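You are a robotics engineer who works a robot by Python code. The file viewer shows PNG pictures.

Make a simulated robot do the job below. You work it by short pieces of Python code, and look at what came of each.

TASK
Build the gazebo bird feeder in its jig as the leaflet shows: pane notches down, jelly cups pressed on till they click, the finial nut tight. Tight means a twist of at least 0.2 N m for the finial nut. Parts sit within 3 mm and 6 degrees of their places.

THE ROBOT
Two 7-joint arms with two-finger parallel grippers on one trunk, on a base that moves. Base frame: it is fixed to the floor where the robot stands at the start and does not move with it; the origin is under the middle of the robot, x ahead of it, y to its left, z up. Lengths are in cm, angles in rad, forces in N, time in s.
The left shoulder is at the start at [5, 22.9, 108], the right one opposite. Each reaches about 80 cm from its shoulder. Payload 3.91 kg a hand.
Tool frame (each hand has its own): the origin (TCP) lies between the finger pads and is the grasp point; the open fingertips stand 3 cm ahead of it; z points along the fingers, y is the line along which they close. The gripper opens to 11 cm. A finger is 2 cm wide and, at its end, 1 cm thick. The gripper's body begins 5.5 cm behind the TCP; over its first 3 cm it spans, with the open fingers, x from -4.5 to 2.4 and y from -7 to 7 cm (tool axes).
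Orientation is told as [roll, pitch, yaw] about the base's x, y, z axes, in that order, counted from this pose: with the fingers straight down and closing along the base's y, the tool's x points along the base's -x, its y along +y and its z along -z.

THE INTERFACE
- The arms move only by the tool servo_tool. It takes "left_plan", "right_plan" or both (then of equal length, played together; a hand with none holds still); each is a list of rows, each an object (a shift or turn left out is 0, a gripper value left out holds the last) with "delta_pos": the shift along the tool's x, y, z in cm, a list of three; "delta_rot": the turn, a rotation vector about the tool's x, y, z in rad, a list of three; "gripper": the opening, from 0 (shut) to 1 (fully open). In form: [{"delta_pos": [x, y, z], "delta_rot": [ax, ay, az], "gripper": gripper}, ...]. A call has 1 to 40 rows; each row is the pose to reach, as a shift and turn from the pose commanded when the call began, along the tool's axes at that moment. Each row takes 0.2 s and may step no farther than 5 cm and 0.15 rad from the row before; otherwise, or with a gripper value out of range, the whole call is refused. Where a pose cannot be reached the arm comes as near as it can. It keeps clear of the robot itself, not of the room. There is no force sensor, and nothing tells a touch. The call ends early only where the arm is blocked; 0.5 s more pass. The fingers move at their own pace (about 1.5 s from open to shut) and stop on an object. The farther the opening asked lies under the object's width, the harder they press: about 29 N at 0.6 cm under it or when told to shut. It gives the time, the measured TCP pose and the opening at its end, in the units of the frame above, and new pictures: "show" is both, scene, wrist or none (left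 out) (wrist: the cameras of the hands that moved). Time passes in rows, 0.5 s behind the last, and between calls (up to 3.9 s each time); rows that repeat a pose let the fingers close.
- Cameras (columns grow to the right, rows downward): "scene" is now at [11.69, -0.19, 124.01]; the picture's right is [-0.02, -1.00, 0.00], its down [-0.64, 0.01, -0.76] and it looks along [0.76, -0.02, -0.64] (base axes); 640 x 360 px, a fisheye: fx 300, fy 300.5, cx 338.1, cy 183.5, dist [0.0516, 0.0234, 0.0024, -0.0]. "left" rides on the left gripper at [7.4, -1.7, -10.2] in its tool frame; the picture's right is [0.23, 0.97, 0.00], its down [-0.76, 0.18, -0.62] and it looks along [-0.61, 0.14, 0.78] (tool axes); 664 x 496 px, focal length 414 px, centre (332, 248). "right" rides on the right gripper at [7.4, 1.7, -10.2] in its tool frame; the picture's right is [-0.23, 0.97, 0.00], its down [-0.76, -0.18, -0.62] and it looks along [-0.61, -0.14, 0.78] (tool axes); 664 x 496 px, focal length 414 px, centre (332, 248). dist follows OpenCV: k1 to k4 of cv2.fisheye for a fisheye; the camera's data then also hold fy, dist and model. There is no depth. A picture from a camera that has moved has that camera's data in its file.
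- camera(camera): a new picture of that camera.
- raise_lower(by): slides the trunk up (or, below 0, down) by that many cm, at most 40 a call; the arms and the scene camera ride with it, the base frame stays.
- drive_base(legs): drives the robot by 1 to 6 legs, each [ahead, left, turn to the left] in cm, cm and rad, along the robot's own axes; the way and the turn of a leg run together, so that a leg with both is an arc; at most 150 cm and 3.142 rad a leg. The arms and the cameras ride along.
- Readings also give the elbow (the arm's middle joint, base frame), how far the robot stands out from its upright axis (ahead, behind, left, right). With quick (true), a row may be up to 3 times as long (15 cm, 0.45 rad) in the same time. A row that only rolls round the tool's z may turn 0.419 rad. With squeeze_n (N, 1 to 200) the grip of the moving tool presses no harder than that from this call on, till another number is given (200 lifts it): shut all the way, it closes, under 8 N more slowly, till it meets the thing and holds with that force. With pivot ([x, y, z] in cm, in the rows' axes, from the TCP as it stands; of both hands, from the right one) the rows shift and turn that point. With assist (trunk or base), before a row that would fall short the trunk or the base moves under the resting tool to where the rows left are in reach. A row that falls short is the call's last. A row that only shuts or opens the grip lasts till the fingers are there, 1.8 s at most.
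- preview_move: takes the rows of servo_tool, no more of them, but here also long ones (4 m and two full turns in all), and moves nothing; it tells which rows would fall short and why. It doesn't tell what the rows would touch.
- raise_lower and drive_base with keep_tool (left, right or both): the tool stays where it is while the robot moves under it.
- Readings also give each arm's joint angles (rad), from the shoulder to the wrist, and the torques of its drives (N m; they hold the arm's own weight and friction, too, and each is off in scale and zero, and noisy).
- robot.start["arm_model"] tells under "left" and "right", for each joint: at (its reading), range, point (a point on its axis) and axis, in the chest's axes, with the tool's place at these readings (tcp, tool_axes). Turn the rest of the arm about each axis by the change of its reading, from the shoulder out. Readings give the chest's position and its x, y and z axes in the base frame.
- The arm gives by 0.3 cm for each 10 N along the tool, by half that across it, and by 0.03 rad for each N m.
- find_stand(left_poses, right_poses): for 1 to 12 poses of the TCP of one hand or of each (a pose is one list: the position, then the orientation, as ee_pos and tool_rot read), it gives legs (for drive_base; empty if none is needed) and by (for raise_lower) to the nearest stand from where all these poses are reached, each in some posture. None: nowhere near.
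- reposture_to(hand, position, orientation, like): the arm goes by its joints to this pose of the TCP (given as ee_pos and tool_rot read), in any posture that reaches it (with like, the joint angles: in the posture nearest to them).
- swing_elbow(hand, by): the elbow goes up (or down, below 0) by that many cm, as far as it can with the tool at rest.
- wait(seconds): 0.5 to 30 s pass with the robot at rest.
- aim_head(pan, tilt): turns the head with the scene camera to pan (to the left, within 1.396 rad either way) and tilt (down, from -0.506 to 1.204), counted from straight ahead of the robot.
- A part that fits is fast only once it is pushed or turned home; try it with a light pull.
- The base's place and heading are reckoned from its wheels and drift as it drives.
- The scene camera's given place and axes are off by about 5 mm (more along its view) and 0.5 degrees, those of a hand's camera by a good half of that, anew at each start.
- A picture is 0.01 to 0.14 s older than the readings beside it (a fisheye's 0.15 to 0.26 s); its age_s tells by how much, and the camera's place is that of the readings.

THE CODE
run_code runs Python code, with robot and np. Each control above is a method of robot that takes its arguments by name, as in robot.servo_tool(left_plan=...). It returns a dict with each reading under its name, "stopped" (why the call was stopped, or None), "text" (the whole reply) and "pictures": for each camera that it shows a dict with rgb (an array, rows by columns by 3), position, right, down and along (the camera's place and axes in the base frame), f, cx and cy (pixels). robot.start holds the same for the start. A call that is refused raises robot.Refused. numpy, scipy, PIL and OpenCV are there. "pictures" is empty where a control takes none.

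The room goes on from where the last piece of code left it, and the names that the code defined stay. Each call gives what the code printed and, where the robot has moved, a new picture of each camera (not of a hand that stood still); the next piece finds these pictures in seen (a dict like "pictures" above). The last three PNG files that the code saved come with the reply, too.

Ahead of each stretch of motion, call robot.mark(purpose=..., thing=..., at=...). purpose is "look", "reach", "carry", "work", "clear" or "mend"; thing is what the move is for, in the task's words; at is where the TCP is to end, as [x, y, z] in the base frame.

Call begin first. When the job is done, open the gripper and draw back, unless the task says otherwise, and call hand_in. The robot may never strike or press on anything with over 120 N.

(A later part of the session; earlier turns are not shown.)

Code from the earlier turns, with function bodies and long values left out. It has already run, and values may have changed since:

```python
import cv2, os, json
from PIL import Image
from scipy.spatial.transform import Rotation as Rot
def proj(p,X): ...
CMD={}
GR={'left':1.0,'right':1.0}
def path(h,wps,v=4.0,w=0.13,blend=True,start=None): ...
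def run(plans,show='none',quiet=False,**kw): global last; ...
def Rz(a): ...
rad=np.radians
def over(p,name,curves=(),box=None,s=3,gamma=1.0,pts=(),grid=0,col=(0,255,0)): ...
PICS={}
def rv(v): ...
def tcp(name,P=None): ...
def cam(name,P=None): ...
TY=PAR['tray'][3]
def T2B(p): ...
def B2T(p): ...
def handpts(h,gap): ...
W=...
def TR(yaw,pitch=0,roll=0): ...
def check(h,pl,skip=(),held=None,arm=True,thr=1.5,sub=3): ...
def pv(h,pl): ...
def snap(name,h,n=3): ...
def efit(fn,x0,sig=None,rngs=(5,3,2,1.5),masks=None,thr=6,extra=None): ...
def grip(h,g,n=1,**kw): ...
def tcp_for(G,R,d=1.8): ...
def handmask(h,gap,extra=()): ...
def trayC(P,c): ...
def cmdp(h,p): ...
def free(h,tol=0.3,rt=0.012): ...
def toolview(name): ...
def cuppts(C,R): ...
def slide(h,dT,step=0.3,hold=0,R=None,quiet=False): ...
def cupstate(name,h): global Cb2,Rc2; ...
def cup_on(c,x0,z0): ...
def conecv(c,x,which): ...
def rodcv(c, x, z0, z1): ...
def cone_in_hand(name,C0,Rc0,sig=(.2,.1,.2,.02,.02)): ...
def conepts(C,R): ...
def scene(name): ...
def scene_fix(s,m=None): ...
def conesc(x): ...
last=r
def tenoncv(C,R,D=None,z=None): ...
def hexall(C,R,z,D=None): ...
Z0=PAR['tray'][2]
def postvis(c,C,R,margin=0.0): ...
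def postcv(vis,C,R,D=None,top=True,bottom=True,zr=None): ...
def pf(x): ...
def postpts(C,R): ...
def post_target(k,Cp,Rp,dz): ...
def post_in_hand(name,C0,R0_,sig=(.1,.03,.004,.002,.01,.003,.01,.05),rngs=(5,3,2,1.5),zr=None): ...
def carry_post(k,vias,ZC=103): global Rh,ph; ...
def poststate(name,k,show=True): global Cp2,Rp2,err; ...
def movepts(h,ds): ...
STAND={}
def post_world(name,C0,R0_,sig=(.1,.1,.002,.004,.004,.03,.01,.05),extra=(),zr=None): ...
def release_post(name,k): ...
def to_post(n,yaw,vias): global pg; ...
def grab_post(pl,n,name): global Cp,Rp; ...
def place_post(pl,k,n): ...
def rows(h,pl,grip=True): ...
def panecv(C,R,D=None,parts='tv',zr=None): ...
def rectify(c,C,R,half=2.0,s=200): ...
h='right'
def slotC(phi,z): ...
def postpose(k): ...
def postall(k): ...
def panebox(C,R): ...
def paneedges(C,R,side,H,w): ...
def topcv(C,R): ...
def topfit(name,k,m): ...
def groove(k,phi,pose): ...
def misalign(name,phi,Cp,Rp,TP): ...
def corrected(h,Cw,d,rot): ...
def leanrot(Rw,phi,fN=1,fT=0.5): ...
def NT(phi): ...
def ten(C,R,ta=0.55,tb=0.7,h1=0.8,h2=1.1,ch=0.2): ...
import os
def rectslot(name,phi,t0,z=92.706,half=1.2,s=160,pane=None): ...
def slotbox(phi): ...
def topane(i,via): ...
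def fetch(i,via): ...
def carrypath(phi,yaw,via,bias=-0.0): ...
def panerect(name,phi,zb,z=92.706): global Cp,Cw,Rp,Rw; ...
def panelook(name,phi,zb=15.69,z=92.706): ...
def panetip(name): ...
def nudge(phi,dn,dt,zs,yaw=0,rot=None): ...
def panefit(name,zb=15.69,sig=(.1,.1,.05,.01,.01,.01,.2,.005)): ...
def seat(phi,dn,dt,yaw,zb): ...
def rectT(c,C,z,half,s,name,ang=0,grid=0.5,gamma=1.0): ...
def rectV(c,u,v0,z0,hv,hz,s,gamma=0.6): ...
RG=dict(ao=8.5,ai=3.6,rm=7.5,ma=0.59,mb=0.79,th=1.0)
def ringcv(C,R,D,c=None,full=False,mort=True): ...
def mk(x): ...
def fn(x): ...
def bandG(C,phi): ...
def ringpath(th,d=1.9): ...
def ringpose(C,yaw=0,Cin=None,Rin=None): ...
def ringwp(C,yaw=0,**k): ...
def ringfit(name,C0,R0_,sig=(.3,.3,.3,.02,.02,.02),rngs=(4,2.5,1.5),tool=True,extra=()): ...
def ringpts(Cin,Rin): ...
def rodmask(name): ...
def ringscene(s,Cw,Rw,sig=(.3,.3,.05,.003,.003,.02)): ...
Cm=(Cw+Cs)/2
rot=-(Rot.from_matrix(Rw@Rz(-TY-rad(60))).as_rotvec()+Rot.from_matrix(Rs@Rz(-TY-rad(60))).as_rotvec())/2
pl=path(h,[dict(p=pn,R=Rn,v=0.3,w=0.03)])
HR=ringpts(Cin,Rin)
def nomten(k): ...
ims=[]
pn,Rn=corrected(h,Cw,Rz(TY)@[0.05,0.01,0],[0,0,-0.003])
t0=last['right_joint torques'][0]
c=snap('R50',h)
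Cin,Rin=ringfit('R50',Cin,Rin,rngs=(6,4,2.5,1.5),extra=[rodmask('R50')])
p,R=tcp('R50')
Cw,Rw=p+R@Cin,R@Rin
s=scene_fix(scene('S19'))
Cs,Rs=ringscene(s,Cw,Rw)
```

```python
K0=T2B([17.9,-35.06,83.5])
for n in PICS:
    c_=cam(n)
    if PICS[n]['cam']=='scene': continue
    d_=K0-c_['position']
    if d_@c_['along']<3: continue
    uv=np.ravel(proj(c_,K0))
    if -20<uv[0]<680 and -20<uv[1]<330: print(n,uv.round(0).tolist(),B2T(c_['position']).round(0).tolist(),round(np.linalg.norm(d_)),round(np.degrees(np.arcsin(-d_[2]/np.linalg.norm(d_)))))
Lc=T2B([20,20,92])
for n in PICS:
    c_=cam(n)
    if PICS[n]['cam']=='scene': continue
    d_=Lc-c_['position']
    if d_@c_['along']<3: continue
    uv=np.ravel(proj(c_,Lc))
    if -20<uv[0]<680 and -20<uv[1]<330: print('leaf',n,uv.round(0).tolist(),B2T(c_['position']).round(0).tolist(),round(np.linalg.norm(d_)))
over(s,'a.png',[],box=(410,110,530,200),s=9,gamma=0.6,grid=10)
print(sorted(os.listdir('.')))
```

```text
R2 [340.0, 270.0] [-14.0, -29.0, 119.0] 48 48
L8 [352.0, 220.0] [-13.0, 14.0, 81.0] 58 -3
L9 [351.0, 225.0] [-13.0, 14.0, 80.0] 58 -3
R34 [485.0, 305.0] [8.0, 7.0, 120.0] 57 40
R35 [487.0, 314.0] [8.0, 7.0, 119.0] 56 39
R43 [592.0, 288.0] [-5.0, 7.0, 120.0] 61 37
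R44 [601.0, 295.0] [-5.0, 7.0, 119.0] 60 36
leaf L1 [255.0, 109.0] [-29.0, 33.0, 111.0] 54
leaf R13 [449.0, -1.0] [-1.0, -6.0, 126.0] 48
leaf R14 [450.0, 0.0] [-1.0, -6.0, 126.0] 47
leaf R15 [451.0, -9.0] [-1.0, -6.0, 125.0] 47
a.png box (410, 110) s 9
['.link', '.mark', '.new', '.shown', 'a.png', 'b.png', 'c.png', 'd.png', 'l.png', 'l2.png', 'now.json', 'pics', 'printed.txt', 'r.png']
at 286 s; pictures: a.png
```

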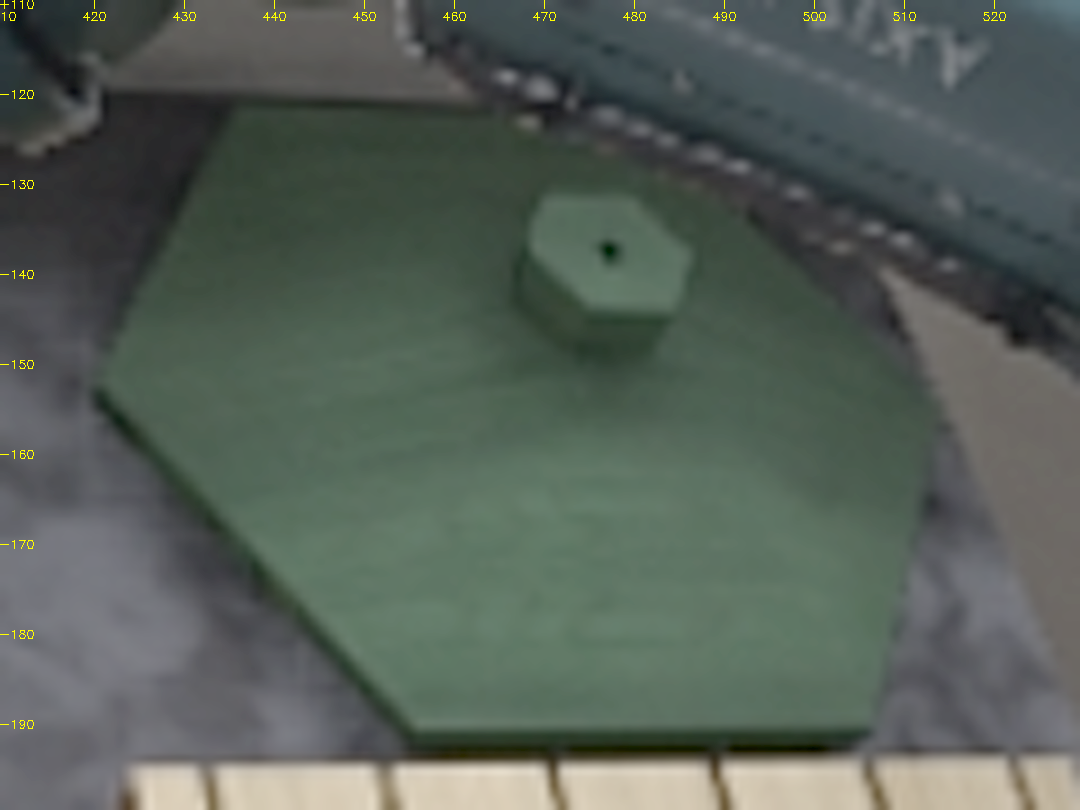

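```python
over(cam('R2'),'a.png',[],box=(200,140,500,330),s=4,gamma=0.7,grid=20)
over(cam('L1'),'b.png',[],box=(130,0,400,200),s=5,gamma=0.8)
over(cam('R37'),'c.png',[],box=(0,0,230,290),s=4,gamma=0.7)
```

```text
a.png box (200, 140) s 4
b.png box (130, 0) s 5
c.png box (0, 0) s 4
at 286 s; pictures: a.png, b.png, c.png
```

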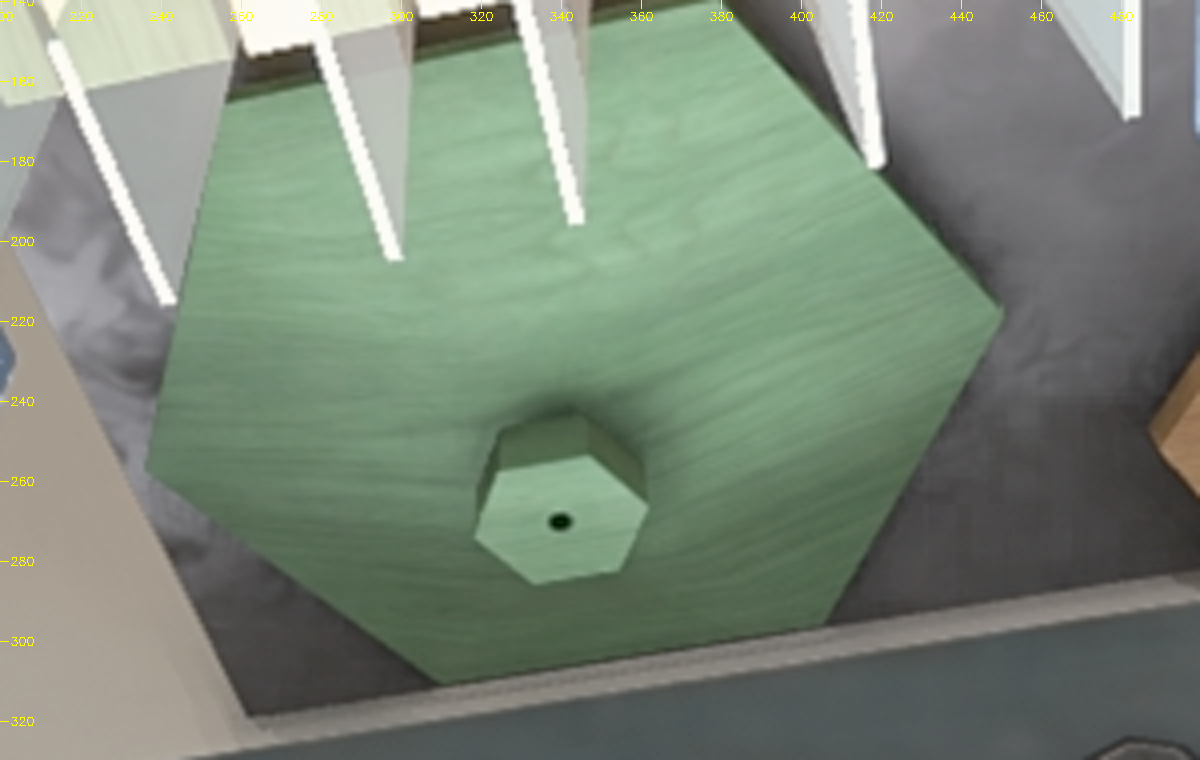

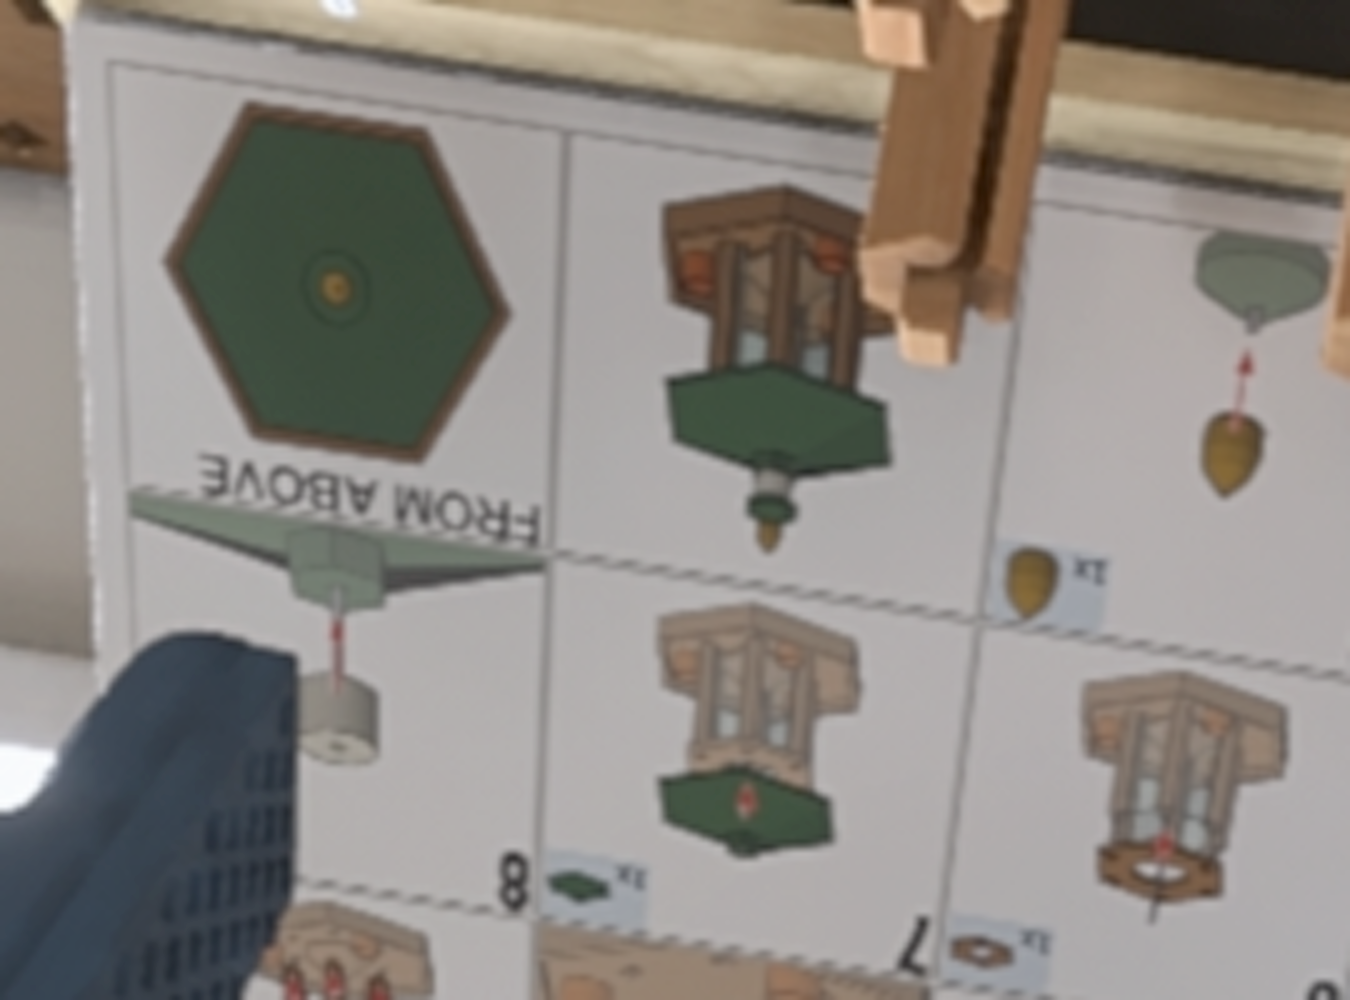

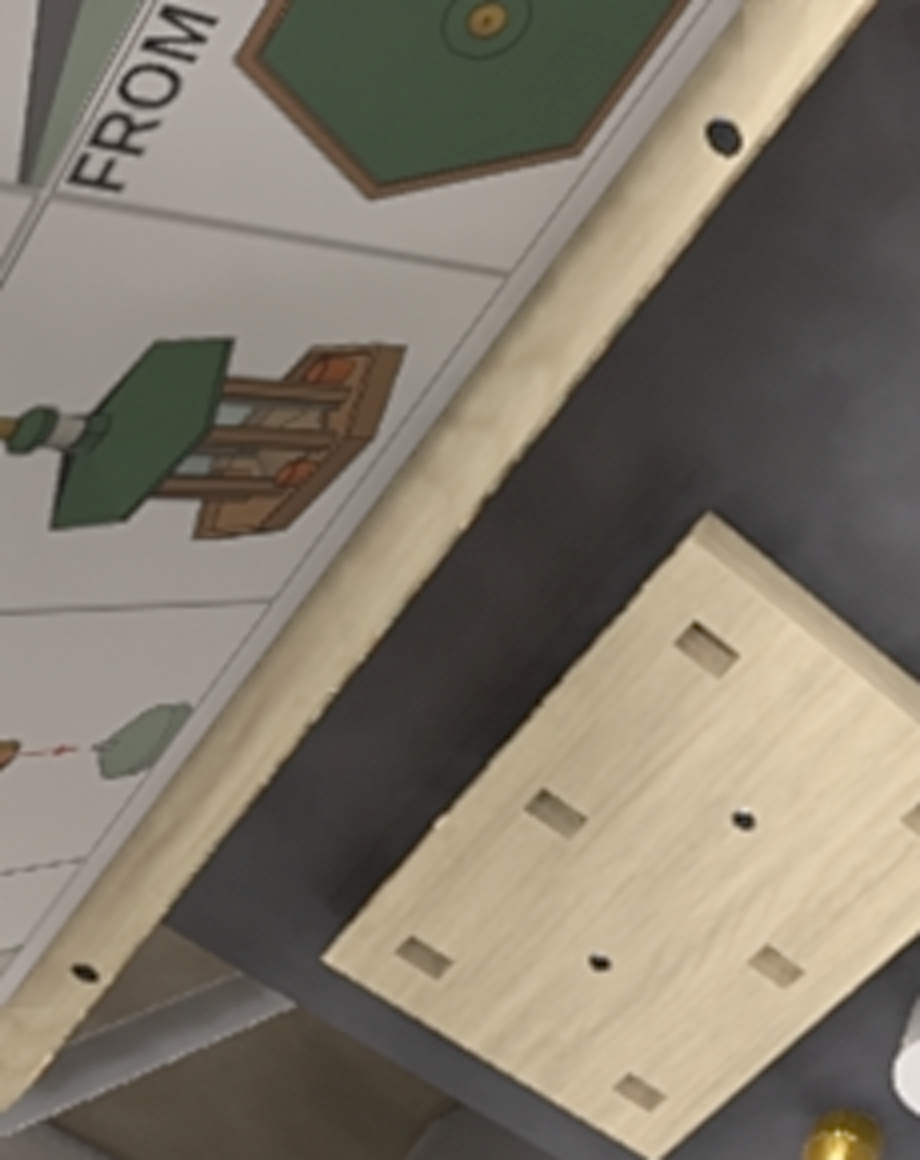

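```python
RF=dict(ar=12.1,hr=6.4,ak=2.15,hk=2.3,tr=0.8,rb=0.35)
def roofcv(C,R,D,loc,parts='rkb'):
    """origin: knob top centre; flats at 0,60.."""
    P=lambda r,a,z=0:C+R@[r*np.cos(rad(a)),r*np.sin(rad(a)),z];o=[];k3=1/np.cos(np.pi/6)
    vis=[loc@[np.cos(rad(60*k)),np.sin(rad(60*k)),0] for k in range(6)]
    seg=lambda A,B,a=.06,n=4:np.linspace(A+(B-A)*a,A+(B-A)*(1-a),n)
    for k in range(6):
        if 'r' in parts:
            o.append(seg(P(D['ar']*k3,60*k-30,-D['hr']),P(D['ar']*k3,60*k+30,-D['hr']),.04,6))
            if 'u' in parts and vis[k]>D['ar']+8: o.append(seg(P(D['ar']*k3,60*k-30,-D['hr']-D['tr']),P(D['ar']*k3,60*k+30,-D['hr']-D['tr']),.1,6))
        if 'k' in parts:
            o.append(seg(P(D['ak']*k3,60*k-30),P(D['ak']*k3,60*k+30),.1))
            if (vis[k]>D['ak'])!=(vis[(k+1)%6]>D['ak']): o.append(seg(P(D['ak']*k3,60*k+30),P(D['ak']*k3,60*k+30,-D['hk']),.1))
            if 'f' in parts and vis[k]>D['ak']+5: o.append(seg(P(D['ak']*k3,60*k-30,-D['hk']),P(D['ak']*k3,60*k+30,-D['hk']),.15))
    if 'b' in parts: o.append(np.array([P(D['rb'],a) for a in range(0,361,20)]))
    return o
names=['R2','R34','R35','R43','R44'];cams=[cam(n) for n in names]+[scene_fix(cam('S13')),scene_fix(cam('S15'))]
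keys=['ar','hr','ak','hk','tr','rb'];C0=T2B([17.9,-35.06,83.5])
def mk(x): return C0+Rz(TY)@x[:3],Rz(TY+x[3]),{k:RF[k]+x[4+i] for i,k in enumerate(keys)}
locs=[(c_['position']-C0)@Rz(TY) for c_ in cams]
fn=lambda x:[(c_,roofcv(*mk(x),l_,'rkbuf')) for c_,l_ in zip(cams,locs)]
ms=[handmask('right',11)]+[handmask('right',0.3)]*4+[None,None]
x=efit(fn,np.zeros(10),[.2,.2,.2,.02,.2,.3,.1,.3,.3,.05],(4,2.5,1.5),ms,thr=3);print(x.round(3),efit.sd.round(3));Ck,Rk,RF2=mk(x);print(B2T(Ck),RF2)
over(cams[0],'a.png',fn(x)[0][1],box=(200,140,500,330),s=4,gamma=0.7)
over(cams[3],'b.png',fn(x)[3][1],box=(460,150,664,310),s=5,gamma=0.7)
over(cams[6],'c.png',fn(x)[6][1],box=(410,110,530,200),s=9,gamma=0.6)
```

```text
efit n 252 inl 0.86 med 0.16
scene fix [-0.055 -0.02  -0.221  0.    -0.    -0.   ]
efit n 220 inl 0.86 med 0.20
scene fix [-0.062 -0.012 -0.199  0.    -0.    -0.   ]
efit n 1574 inl 0.77 med 0.37
[-0.035  0.018  0.09   0.002  0.03  -0.35   0.103 -0.179  0.018 -0.008] [0.008 0.009 0.02  0.001 0.006 0.022 0.01  0.038 0.018 0.027]
[ 17.865 -35.042  83.59 ] {'ar': np.float64(12.12971900612395), 'hr': np.float64(6.050258847057462), 'ak': np.float64(2.253412781567827), 'hk': np.float64(2.1214638015699046), 'tr': np.float64(0.8179725110958558), 'rb': np.float64(0.3422329758606366)}
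a.png box (200, 140) s 4
b.png box (460, 150) s 5
c.png box (410, 110) s 9
at 286 s; pictures: a.png, b.png, c.png
```

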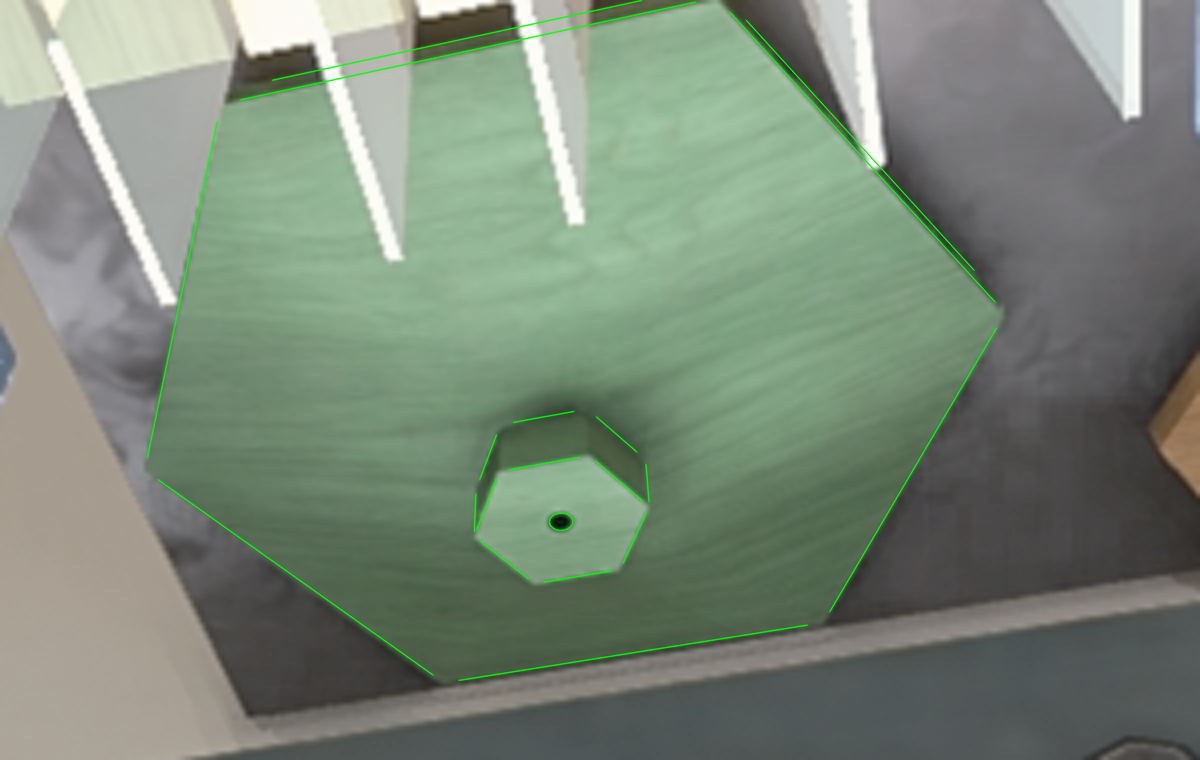

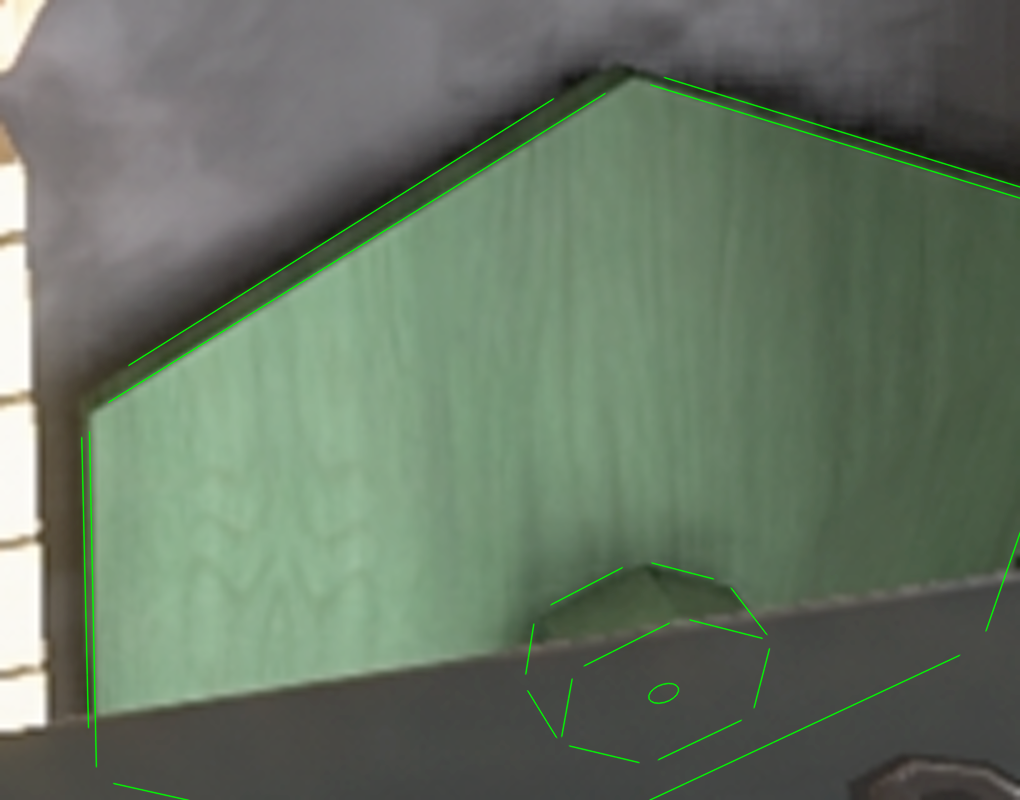

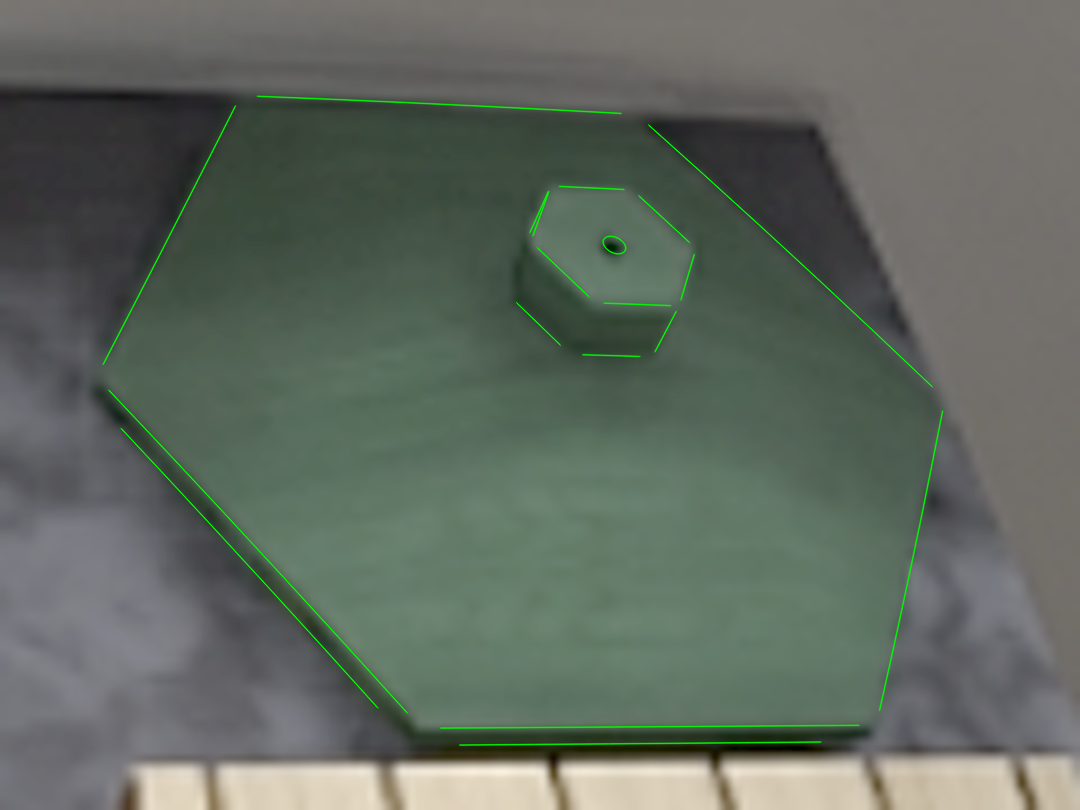

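```python
RF.update(ar=12.124,hr=6.05,ak=2.25,hk=2.1,tr=0.8,rb=0.35)
names=['R23','R24','R26','R30','R31','R34','R35','R37','R38','R40','R41','R43','R44'];cams=[cam(n) for n in names]
def rodsil(c,A,B,r):
    o=[[],[]];ax=(B-A)/np.linalg.norm(B-A)
    for P in np.linspace(A,B,4):
        d=P-c['position'];d-=ax*(d@ax);L=np.linalg.norm(d);d/=L;n=np.cross(ax,d);sn=r/L;cs=np.sqrt(1-sn*sn)
        for i,sg in enumerate((1,-1)): o[i].append(P+r*(sg*cs*n-sn*d))
    return [np.array(x) for x in o]
def mk(x): return T2B([x[2],x[3],96]),T2B([x[0],x[1],106.5])
fn=lambda x:[(c_,rodsil(c_,*mk(x),x[4])) for c_ in cams]
x=efit(fn,[0,0,0,0,0.3],[.2,.2,.2,.2,.05],(4,2.5,1.5),None,thr=4);print(x.round(3),efit.sd.round(3))
ROD=x.copy()
ims=[]
for i in(0,3,5,7,9,11):
    uv=np.ravel(proj(cams[i],T2B([0,0,106.3])));b=(int(uv[0])-28,int(uv[1])-28,int(uv[0])+28,int(uv[1])+28)
    over(cams[i],'t.png',fn(x)[i][1]+[np.array([T2B([x[0]+.2*np.cos(a),x[1]+.2*np.sin(a),106.93]) for a in np.linspace(0,6.29,20)])],box=b,s=7);ims.append(np.array(Image.open('t.png')))
os.remove('t.png');Image.fromarray(np.vstack([np.hstack(ims[:3]),np.hstack(ims[3:])])).save('a.png')
W['ringset']=('c',0,0,9.8,92.6,93.9)
KC=np.array([17.87,-35.05,83.55])
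Rg=TR(-150,32);pg=tcp_for(KC+0.25*np.array([-.866,-.5,0]),Rg,1.47)
GR[h]=0.62;p0=CMD[h][0]
pl=path(h,[dict(p=p0+Rz(TY)@[0,0,1.3],v=0.8),dict(p=p0+Rz(TY)@[0.3,-1.0,3.6],v=1.6),dict(p=T2B([10,-18,97.5]),R=TR(-120,42),v=3.6),dict(p=pg+Rz(TY)@[-2.2,0,7.5],R=TR(-148,33),v=3.6),dict(p=pg+Rz(TY)@[-0.9,-0.5,3.6],R=Rg,v=1.8)])
check(h,pl+[(pg,Rg,.62)],thr=2.5,skip=['post%d'%k for k in STAND]+['set0_0','set0_1','set0_2']);pv(h,pl+[(pg,Rg,.62)]);GR[h]=0.
```

```text
efit n 1462 inl 0.76 med 0.39
[ 0.018  0.025  0.009 -0.     0.289] [0.003 0.002 0.004 0.004 0.001]
t.png box (151, 171) s 7
t.png box (147, 173) s 7
t.png box (151, 175) s 7
t.png box (494, 99) s 7
t.png box (493, 103) s 7
t.png box (490, 103) s 7
right 18 rows; near: [(('fing', 'ringset'), (-0.65, 0)), (('fing', 'rod'), (0.78, 0)), (('fing', 'knob'), (0.85, 17)), (('bump', 'ringset'), (1.14, 0)), (('body', 'ringset'), (2.14, 0))] joint margin 0.84 [ 1.09  0.88 -1.44  1.1  -1.5   0.69 -0.43]
every row is in reach
at 286 s; pictures: scene, a.png
```

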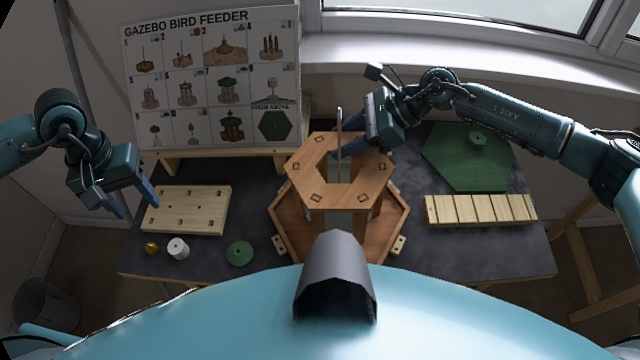

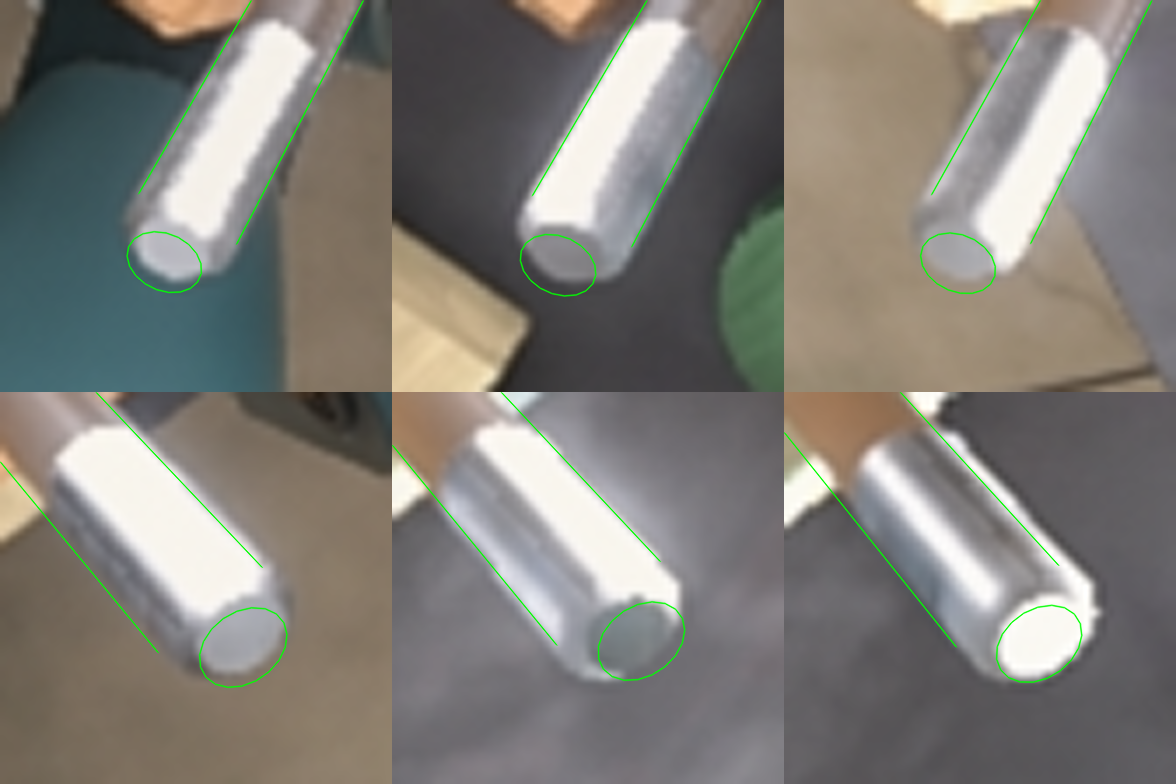

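```python
p,R=CMD[h]
robot.mark(purpose='clear',thing='ring',at=(p+[0,0,3.6]).round(1).tolist())
run({h:[(p,R,0.56)]},quiet=True)
robot.mark(purpose='reach',thing='roof',at=pg.round(1).tolist())
pl=[(a,b,0.56 if i<3 else 0.62) for i,(a,b,g) in enumerate(pl)]
run({h:pl});free(h)
c=snap('R51',h)
def rooffit(c,C0,R0_,m,sig=(.3,.3,.3,.02,.02,.02),rngs=(4,2.5,1.5),parts='rkb',thr=3):
    mk=lambda x:(C0+x[:3],R0_@rv(x[3:]));loc=(c['position']-C0)@R0_
    fn=lambda x:[(c,roofcv(*mk(x),RF,loc,parts))]
    x=efit(fn,np.zeros(6),sig,rngs,[m],thr=thr);rooffit.cv=fn(x)[0][1];print('roof',x.round(4),efit.sd.round(3));return mk(x)
Ck,Rk=rooffit(c,T2B(KC),Rz(TY),handmask(h,last['right_finger_gap']),rngs=(8,5,2.5,1.5))
print(B2T(Ck),Rot.from_matrix(Rk@Rz(-TY)).as_rotvec())
over(c,'a.png',rooffit.cv,s=2,gamma=0.7)
s=scene_fix(scene('S20'));over(s,'b.png',[],box=(270,90,420,250),s=7,gamma=0.7)
```

```text
t 291.2 stopped: None chest [26.4, -9.53, 121.25]
  right [ 89.67 -39.13  88.35] [ 0.004  0.562 -2.506] gap 6.84 err [-0.1  -0.22 -0.05] [-0.001 -0.005 -0.001]
     q [1.211, 0.963, -1.557, 1.223, -1.471, 0.7, -0.365] tau [14.1, 2.06, 4.25, -0.86, 0.03, -0.71, 0.0]
free [-0.04 -0.12 -0.06] 0.0031
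R51 {'cam': [16.05, -36.19, 88.44], 'meas': [15.95, -36.28, 88.35], 'fk': [16.09, -36.08, 88.33], 'cmd': [16.08, -36.06, 88.4]} {'cam': [0.0, -0.0025, 0.0012], 'meas': [-0.0007, -0.0048, -0.0006], 'fk': [-0.0004, -0.0021, 0.0023]}
efit n 429 inl 0.93 med 0.12
roof [-0.044 -0.04  -0.052 -0.    -0.001  0.   ] [0.005 0.004 0.005 0.    0.001 0.001]
[ 17.822 -35.084  83.498] [-0.    -0.001  0.   ]
a.png box (0, 0) s 2
efit n 207 inl 0.88 med 0.20
scene fix [-0.034 -0.024 -0.27   0.001 -0.    -0.001]
b.png box (270, 90) s 7
at 291 s; pictures: scene, right, a.png, b.png
```

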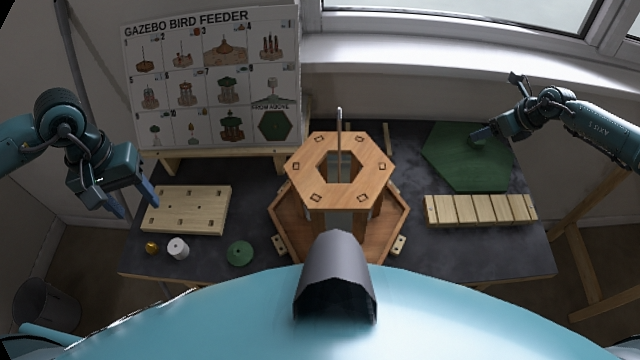

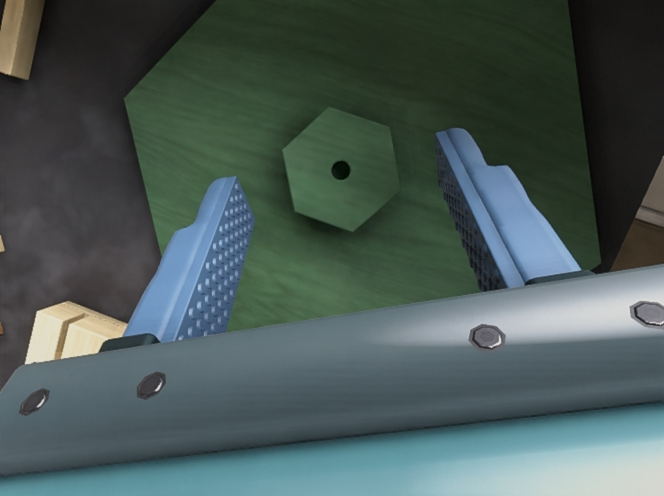

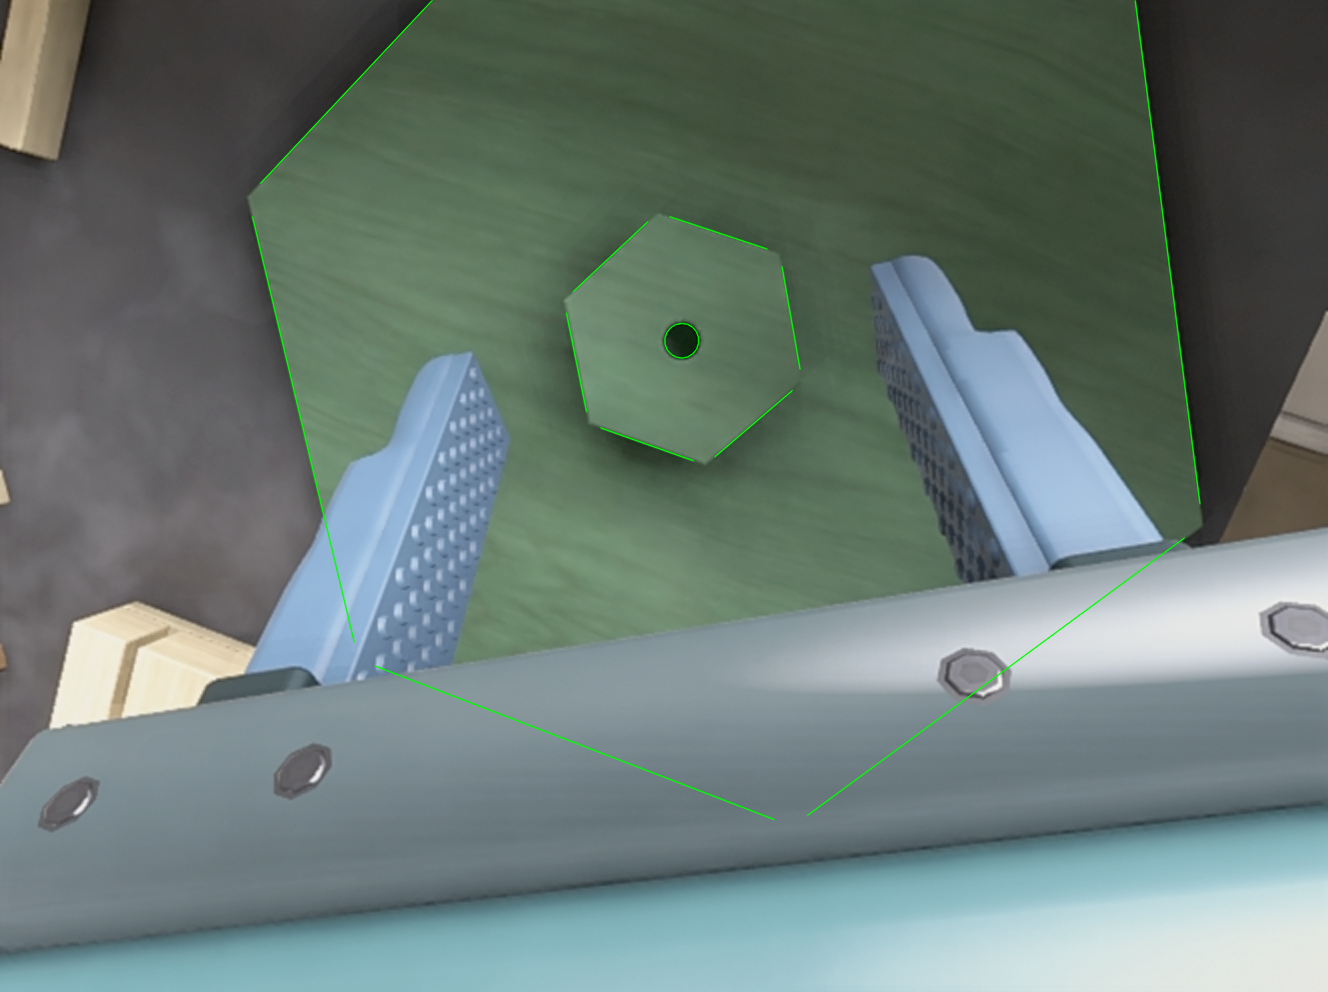

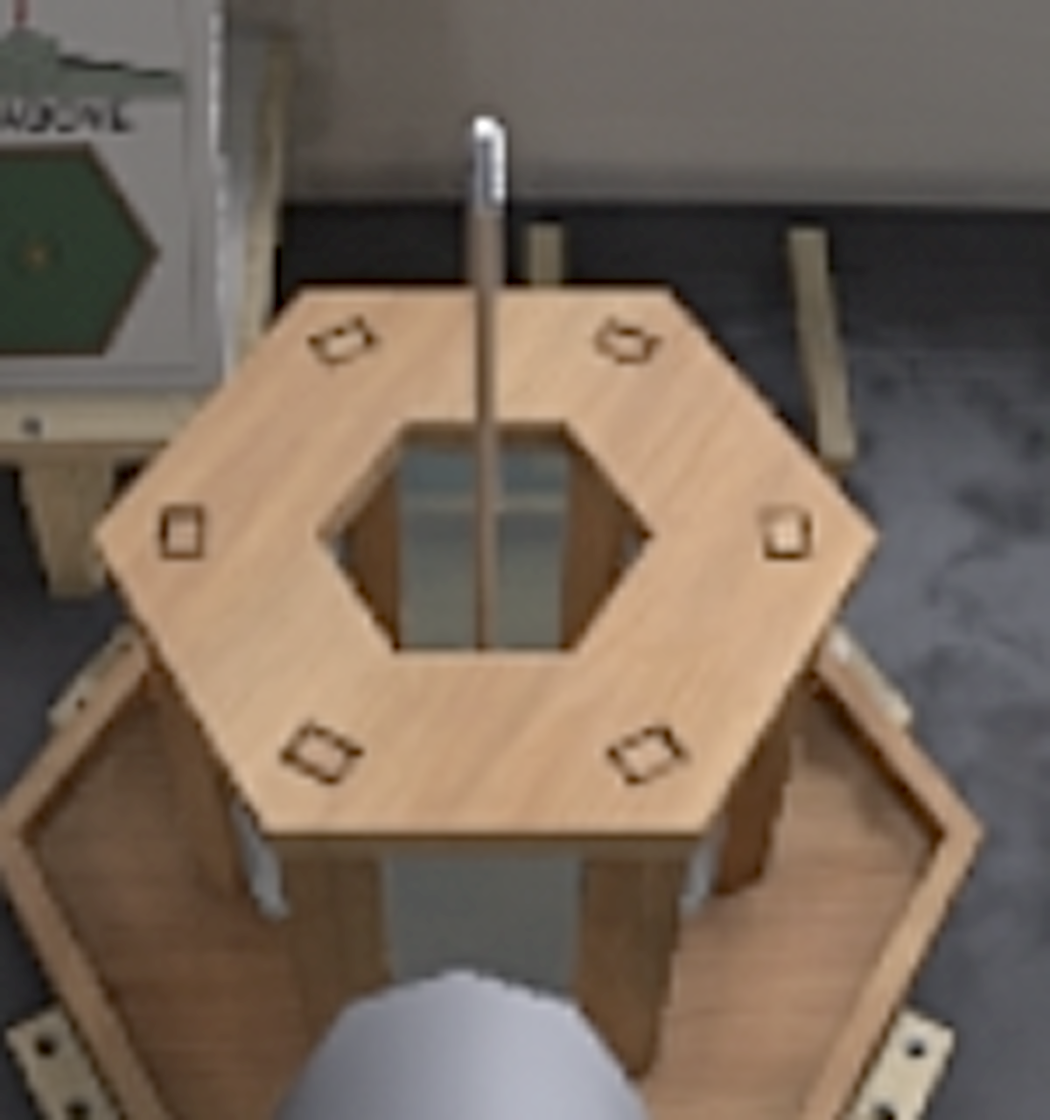

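```python
p,R=tcp('R51');dd=(Ck-T2B(KC))-(p-CMD[h][0]);print('shift',dd@Rz(TY))
pg2=pg+dd*0.7
pl=path(h,[dict(p=pg2+Rz(TY)@[-0.3,-0.2,1.7],v=1.1),dict(p=pg2,v=0.8)])
run({h:pl})
if free(h):
    grip(h,0.0)
    c=snap('R52',h);p,R=tcp('R52')
    Cin,Rin=rooffit(toolview('R52'),R.T@(Ck-p),R.T@Rk,handmask(h,last['right_finger_gap']),rngs=(8,5,2.5,1.5))
    print(Cin,B2T(p+R@Cin),Rot.from_matrix(R@Rin@Rz(-TY)).as_rotvec())
    over(toolview('R52'),'a.png',rooffit.cv,s=2,gamma=0.7)
    def roofpts(Cin,Rin):
        X=[]
        for k in range(6):
            for a,z in((12.124,-6.05),(12.124,-6.85),(9,-6.85),(6,-6.85),(3.6,-7.6),(1.5,-7.6),(0.5,-7.6),(9,-4.8),(6,-3.6)):
                r=a/np.cos(np.pi/6);A=r*np.array([np.cos(rad(60*k-30)),np.sin(rad(60*k-30)),0]);B=r*np.array([np.cos(rad(60*k+30)),np.sin(rad(60*k+30)),0])
                X+=list(np.linspace(A,B,13)+[0,0,z])
        return Cin+np.array(X)@Rin.T
    HR=roofpts(Cin,Rin);W.pop('roof');W.pop('knob')
    wps=[dict(p=CMD[h][0]+[0,0,1.2],v=0.6),dict(p=CMD[h][0]+Rz(TY)@[-0.5,0,4],v=1.3),ringwp([13,-34,94],v=2.6),ringwp([9,-28,108],12,v=3),ringwp([5.5,-19,116.3],28,v=3),ringwp([0.8,-3,116.8],56,v=2.8),ringwp([0,0,115.4],60,v=1.2)]
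    pl=path(h,wps);check(h,pl,held=HR,thr=3.5);pv(h,pl)
```

```text
shift [-0.004  0.084 -0.032]
t 292.8 stopped: None chest [26.4, -9.54, 121.24]
  right [ 90.63 -38.24  84.72] [ 0.004  0.562 -2.506] gap 6.84 err [ 0.03  0.01 -0.05] [-0.001 -0.005 -0.001]
     q [1.145, 0.881, -1.545, 1.107, -1.442, 0.649, -0.431] tau [15.11, 2.26, 3.8, -0.81, 0.11, -0.69, 0.0]
free [-0.    0.04 -0.03] 0.0046
t 293.9 stopped: None chest [26.39, -9.54, 121.24]
  right [ 90.65 -38.25  84.72] [ 0.002  0.562 -2.508] gap 4.49 err [ 0.05  0.   -0.05] [ 0.001 -0.004 -0.002]
     q [1.145, 0.881, -1.543, 1.105, -1.44, 0.651, -0.433] tau [15.35, 2.17, 3.8, -0.87, 0.17, -0.41, -0.02]
R52 {'cam': [16.9, -35.54, 84.73], 'meas': [17.02, -35.51, 84.72], 'fk': [16.97, -35.48, 84.82], 'cmd': [16.98, -35.51, 84.77]} {'cam': [0.0016, -0.0029, 0.0009], 'meas': [0.0007, -0.0038, -0.0015], 'fk': [0.0007, -0.0033, 0.0016]}
efit n 461 inl 0.87 med 0.09
roof [ 0.057 -0.06   0.051  0.001  0.001 -0.   ] [0.003 0.006 0.003 0.    0.001 0.   ]
[ 0.195 -0.001  1.623] [ 17.856 -34.995  83.485] [ 0.     0.001 -0.   ]
a.png box (0, 0) s 2
right 27 rows; near: [(('held', 'table'), (0.03, 0)), (('held', 'rod'), (0.92, 26)), (('held', 'grack'), (1.46, 3)), (('held', 'wall'), (2.03, 0))] joint margin 0.65 [ 1.68  0.57 -1.34  1.76 -1.23  1.3  -0.34]
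every row is in reach
at 294 s; pictures: scene, right, a.png
```

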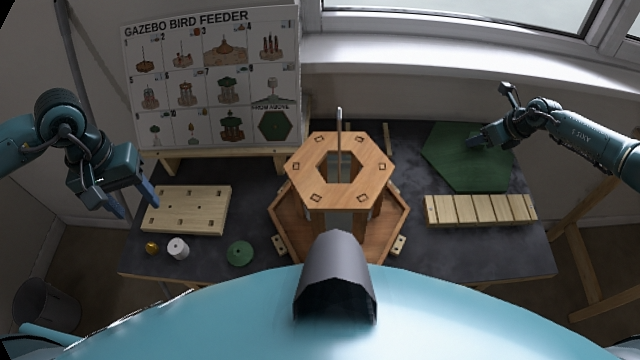

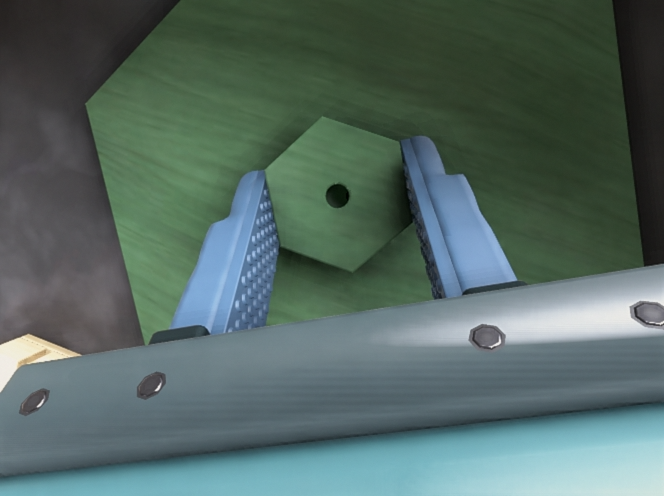

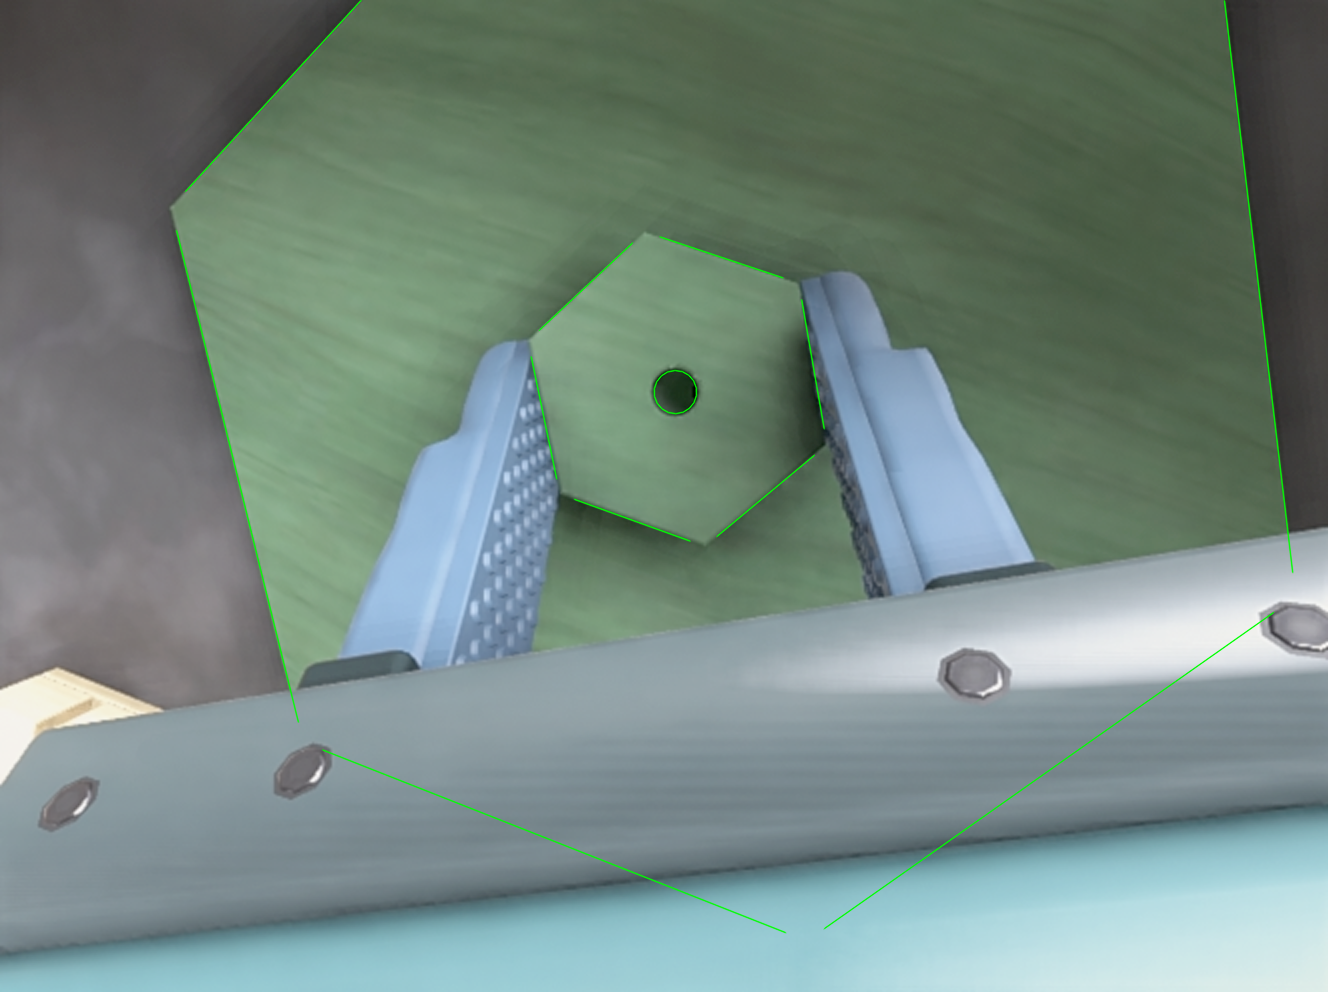

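```python
robot.mark(purpose='carry',thing='roof',at=ringpose([0,0,100.7],60)[0].round(1).tolist())
run({h:pl[:5]});free(h)
snap('R53',h);C2,R2=rooffit(toolview('R53'),Cin,Rin,handmask(h,last['right_finger_gap']),rngs=(8,5,2.5,1.5))
if np.linalg.norm(C2-Cin)<0.15 and np.linalg.norm(Rot.from_matrix(R2@Rin.T).as_rotvec())<0.03:
    run({h:pl[5:]});free(h)
    c=snap('R54',h);Cin,Rin=rooffit(toolview('R54'),C2,R2,handmask(h,last['right_finger_gap']),rngs=(8,5,2.5,1.5))
    p,R=tcp('R54');Cw,Rw=p+R@Cin,R@Rin;print(B2T(Cw),'mouth',B2T(Cw-7.6*Rw[:,2]),Rot.from_matrix(Rw@Rz(-TY-rad(60))).as_rotvec())
    over(toolview('R54'),'a.png',rooffit.cv,s=2,gamma=0.7)
    s=scene('S21');over(s,'b.png',roofcv(Cw,Rw,RF,(s['position']-Cw)@Rw),box=(220,20,470,250),s=5,gamma=0.7)
```

```text
t 295.3 stopped: None chest [26.43, -9.56, 121.24]
  right [ 89.74 -38.34  89.17] [ 0.002  0.558 -2.508] gap 4.49 err [ 0.   -0.08 -0.07] [-0.002 -0.    -0.002]
     q [1.225, 0.969, -1.55, 1.251, -1.501, 0.719, -0.323] tau [16.94, 2.21, 5.62, -0.74, 0.42, -1.29, -0.12]
free [ 0.02 -0.14 -0.05] 0.0018
R53 {'cam': [16.01, -35.62, 89.22], 'meas': [16.11, -35.5, 89.17], 'fk': [16.14, -35.62, 89.21], 'cmd': [16.12, -35.42, 89.24]} {'cam': [-0.0018, -0.0002, 0.0008], 'meas': [-0.0017, -0.0003, -0.0016], 'fk': [-0.0015, -0.0003, -0.0011]}
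efit n 461 inl 0.88 med 0.09
roof [-0.     0.003  0.004  0.     0.    -0.001] [0.003 0.006 0.003 0.    0.001 0.   ]
t 300.6 stopped: None chest [26.49, -9.53, 121.15]
  right [ 69.85  -5.77 116.75] [ 0.004  0.56  -1.462] gap 4.49 err [-0.08  0.09  0.08] [-0.002 -0.002 -0.004]
     q [1.691, 0.569, -1.349, 1.766, -1.232, 1.299, -0.337] tau [17.3, 0.04, 5.87, -1.5, 0.47, -1.31, 0.01]
free [-0.03  0.05  0.07] 0.0042
R54 {'cam': [0.02, -1.17, 116.62], 'meas': [-0.07, -0.93, 116.75], 'fk': [0.02, -1.02, 116.73], 'cmd': [-0.0, -1.03, 116.67]} {'cam': [-0.0025, -0.0011, -0.0051], 'meas': [-0.0019, -0.0018, -0.0042], 'fk': [-0.002, -0.0016, -0.0033]}
efit n 443 inl 0.81 med 0.16
roof [ 0.027 -0.04  -0.027 -0.003 -0.001  0.001] [0.004 0.005 0.004 0.    0.001 0.001]
[ -0.039  -0.001 115.465] mouth [ -0.011  -0.025 107.865] [-0.003 -0.004 -0.003]
a.png box (0, 0) s 2
b.png box (220, 20) s 5
at 301 s; pictures: scene, right, a.png, b.png
```

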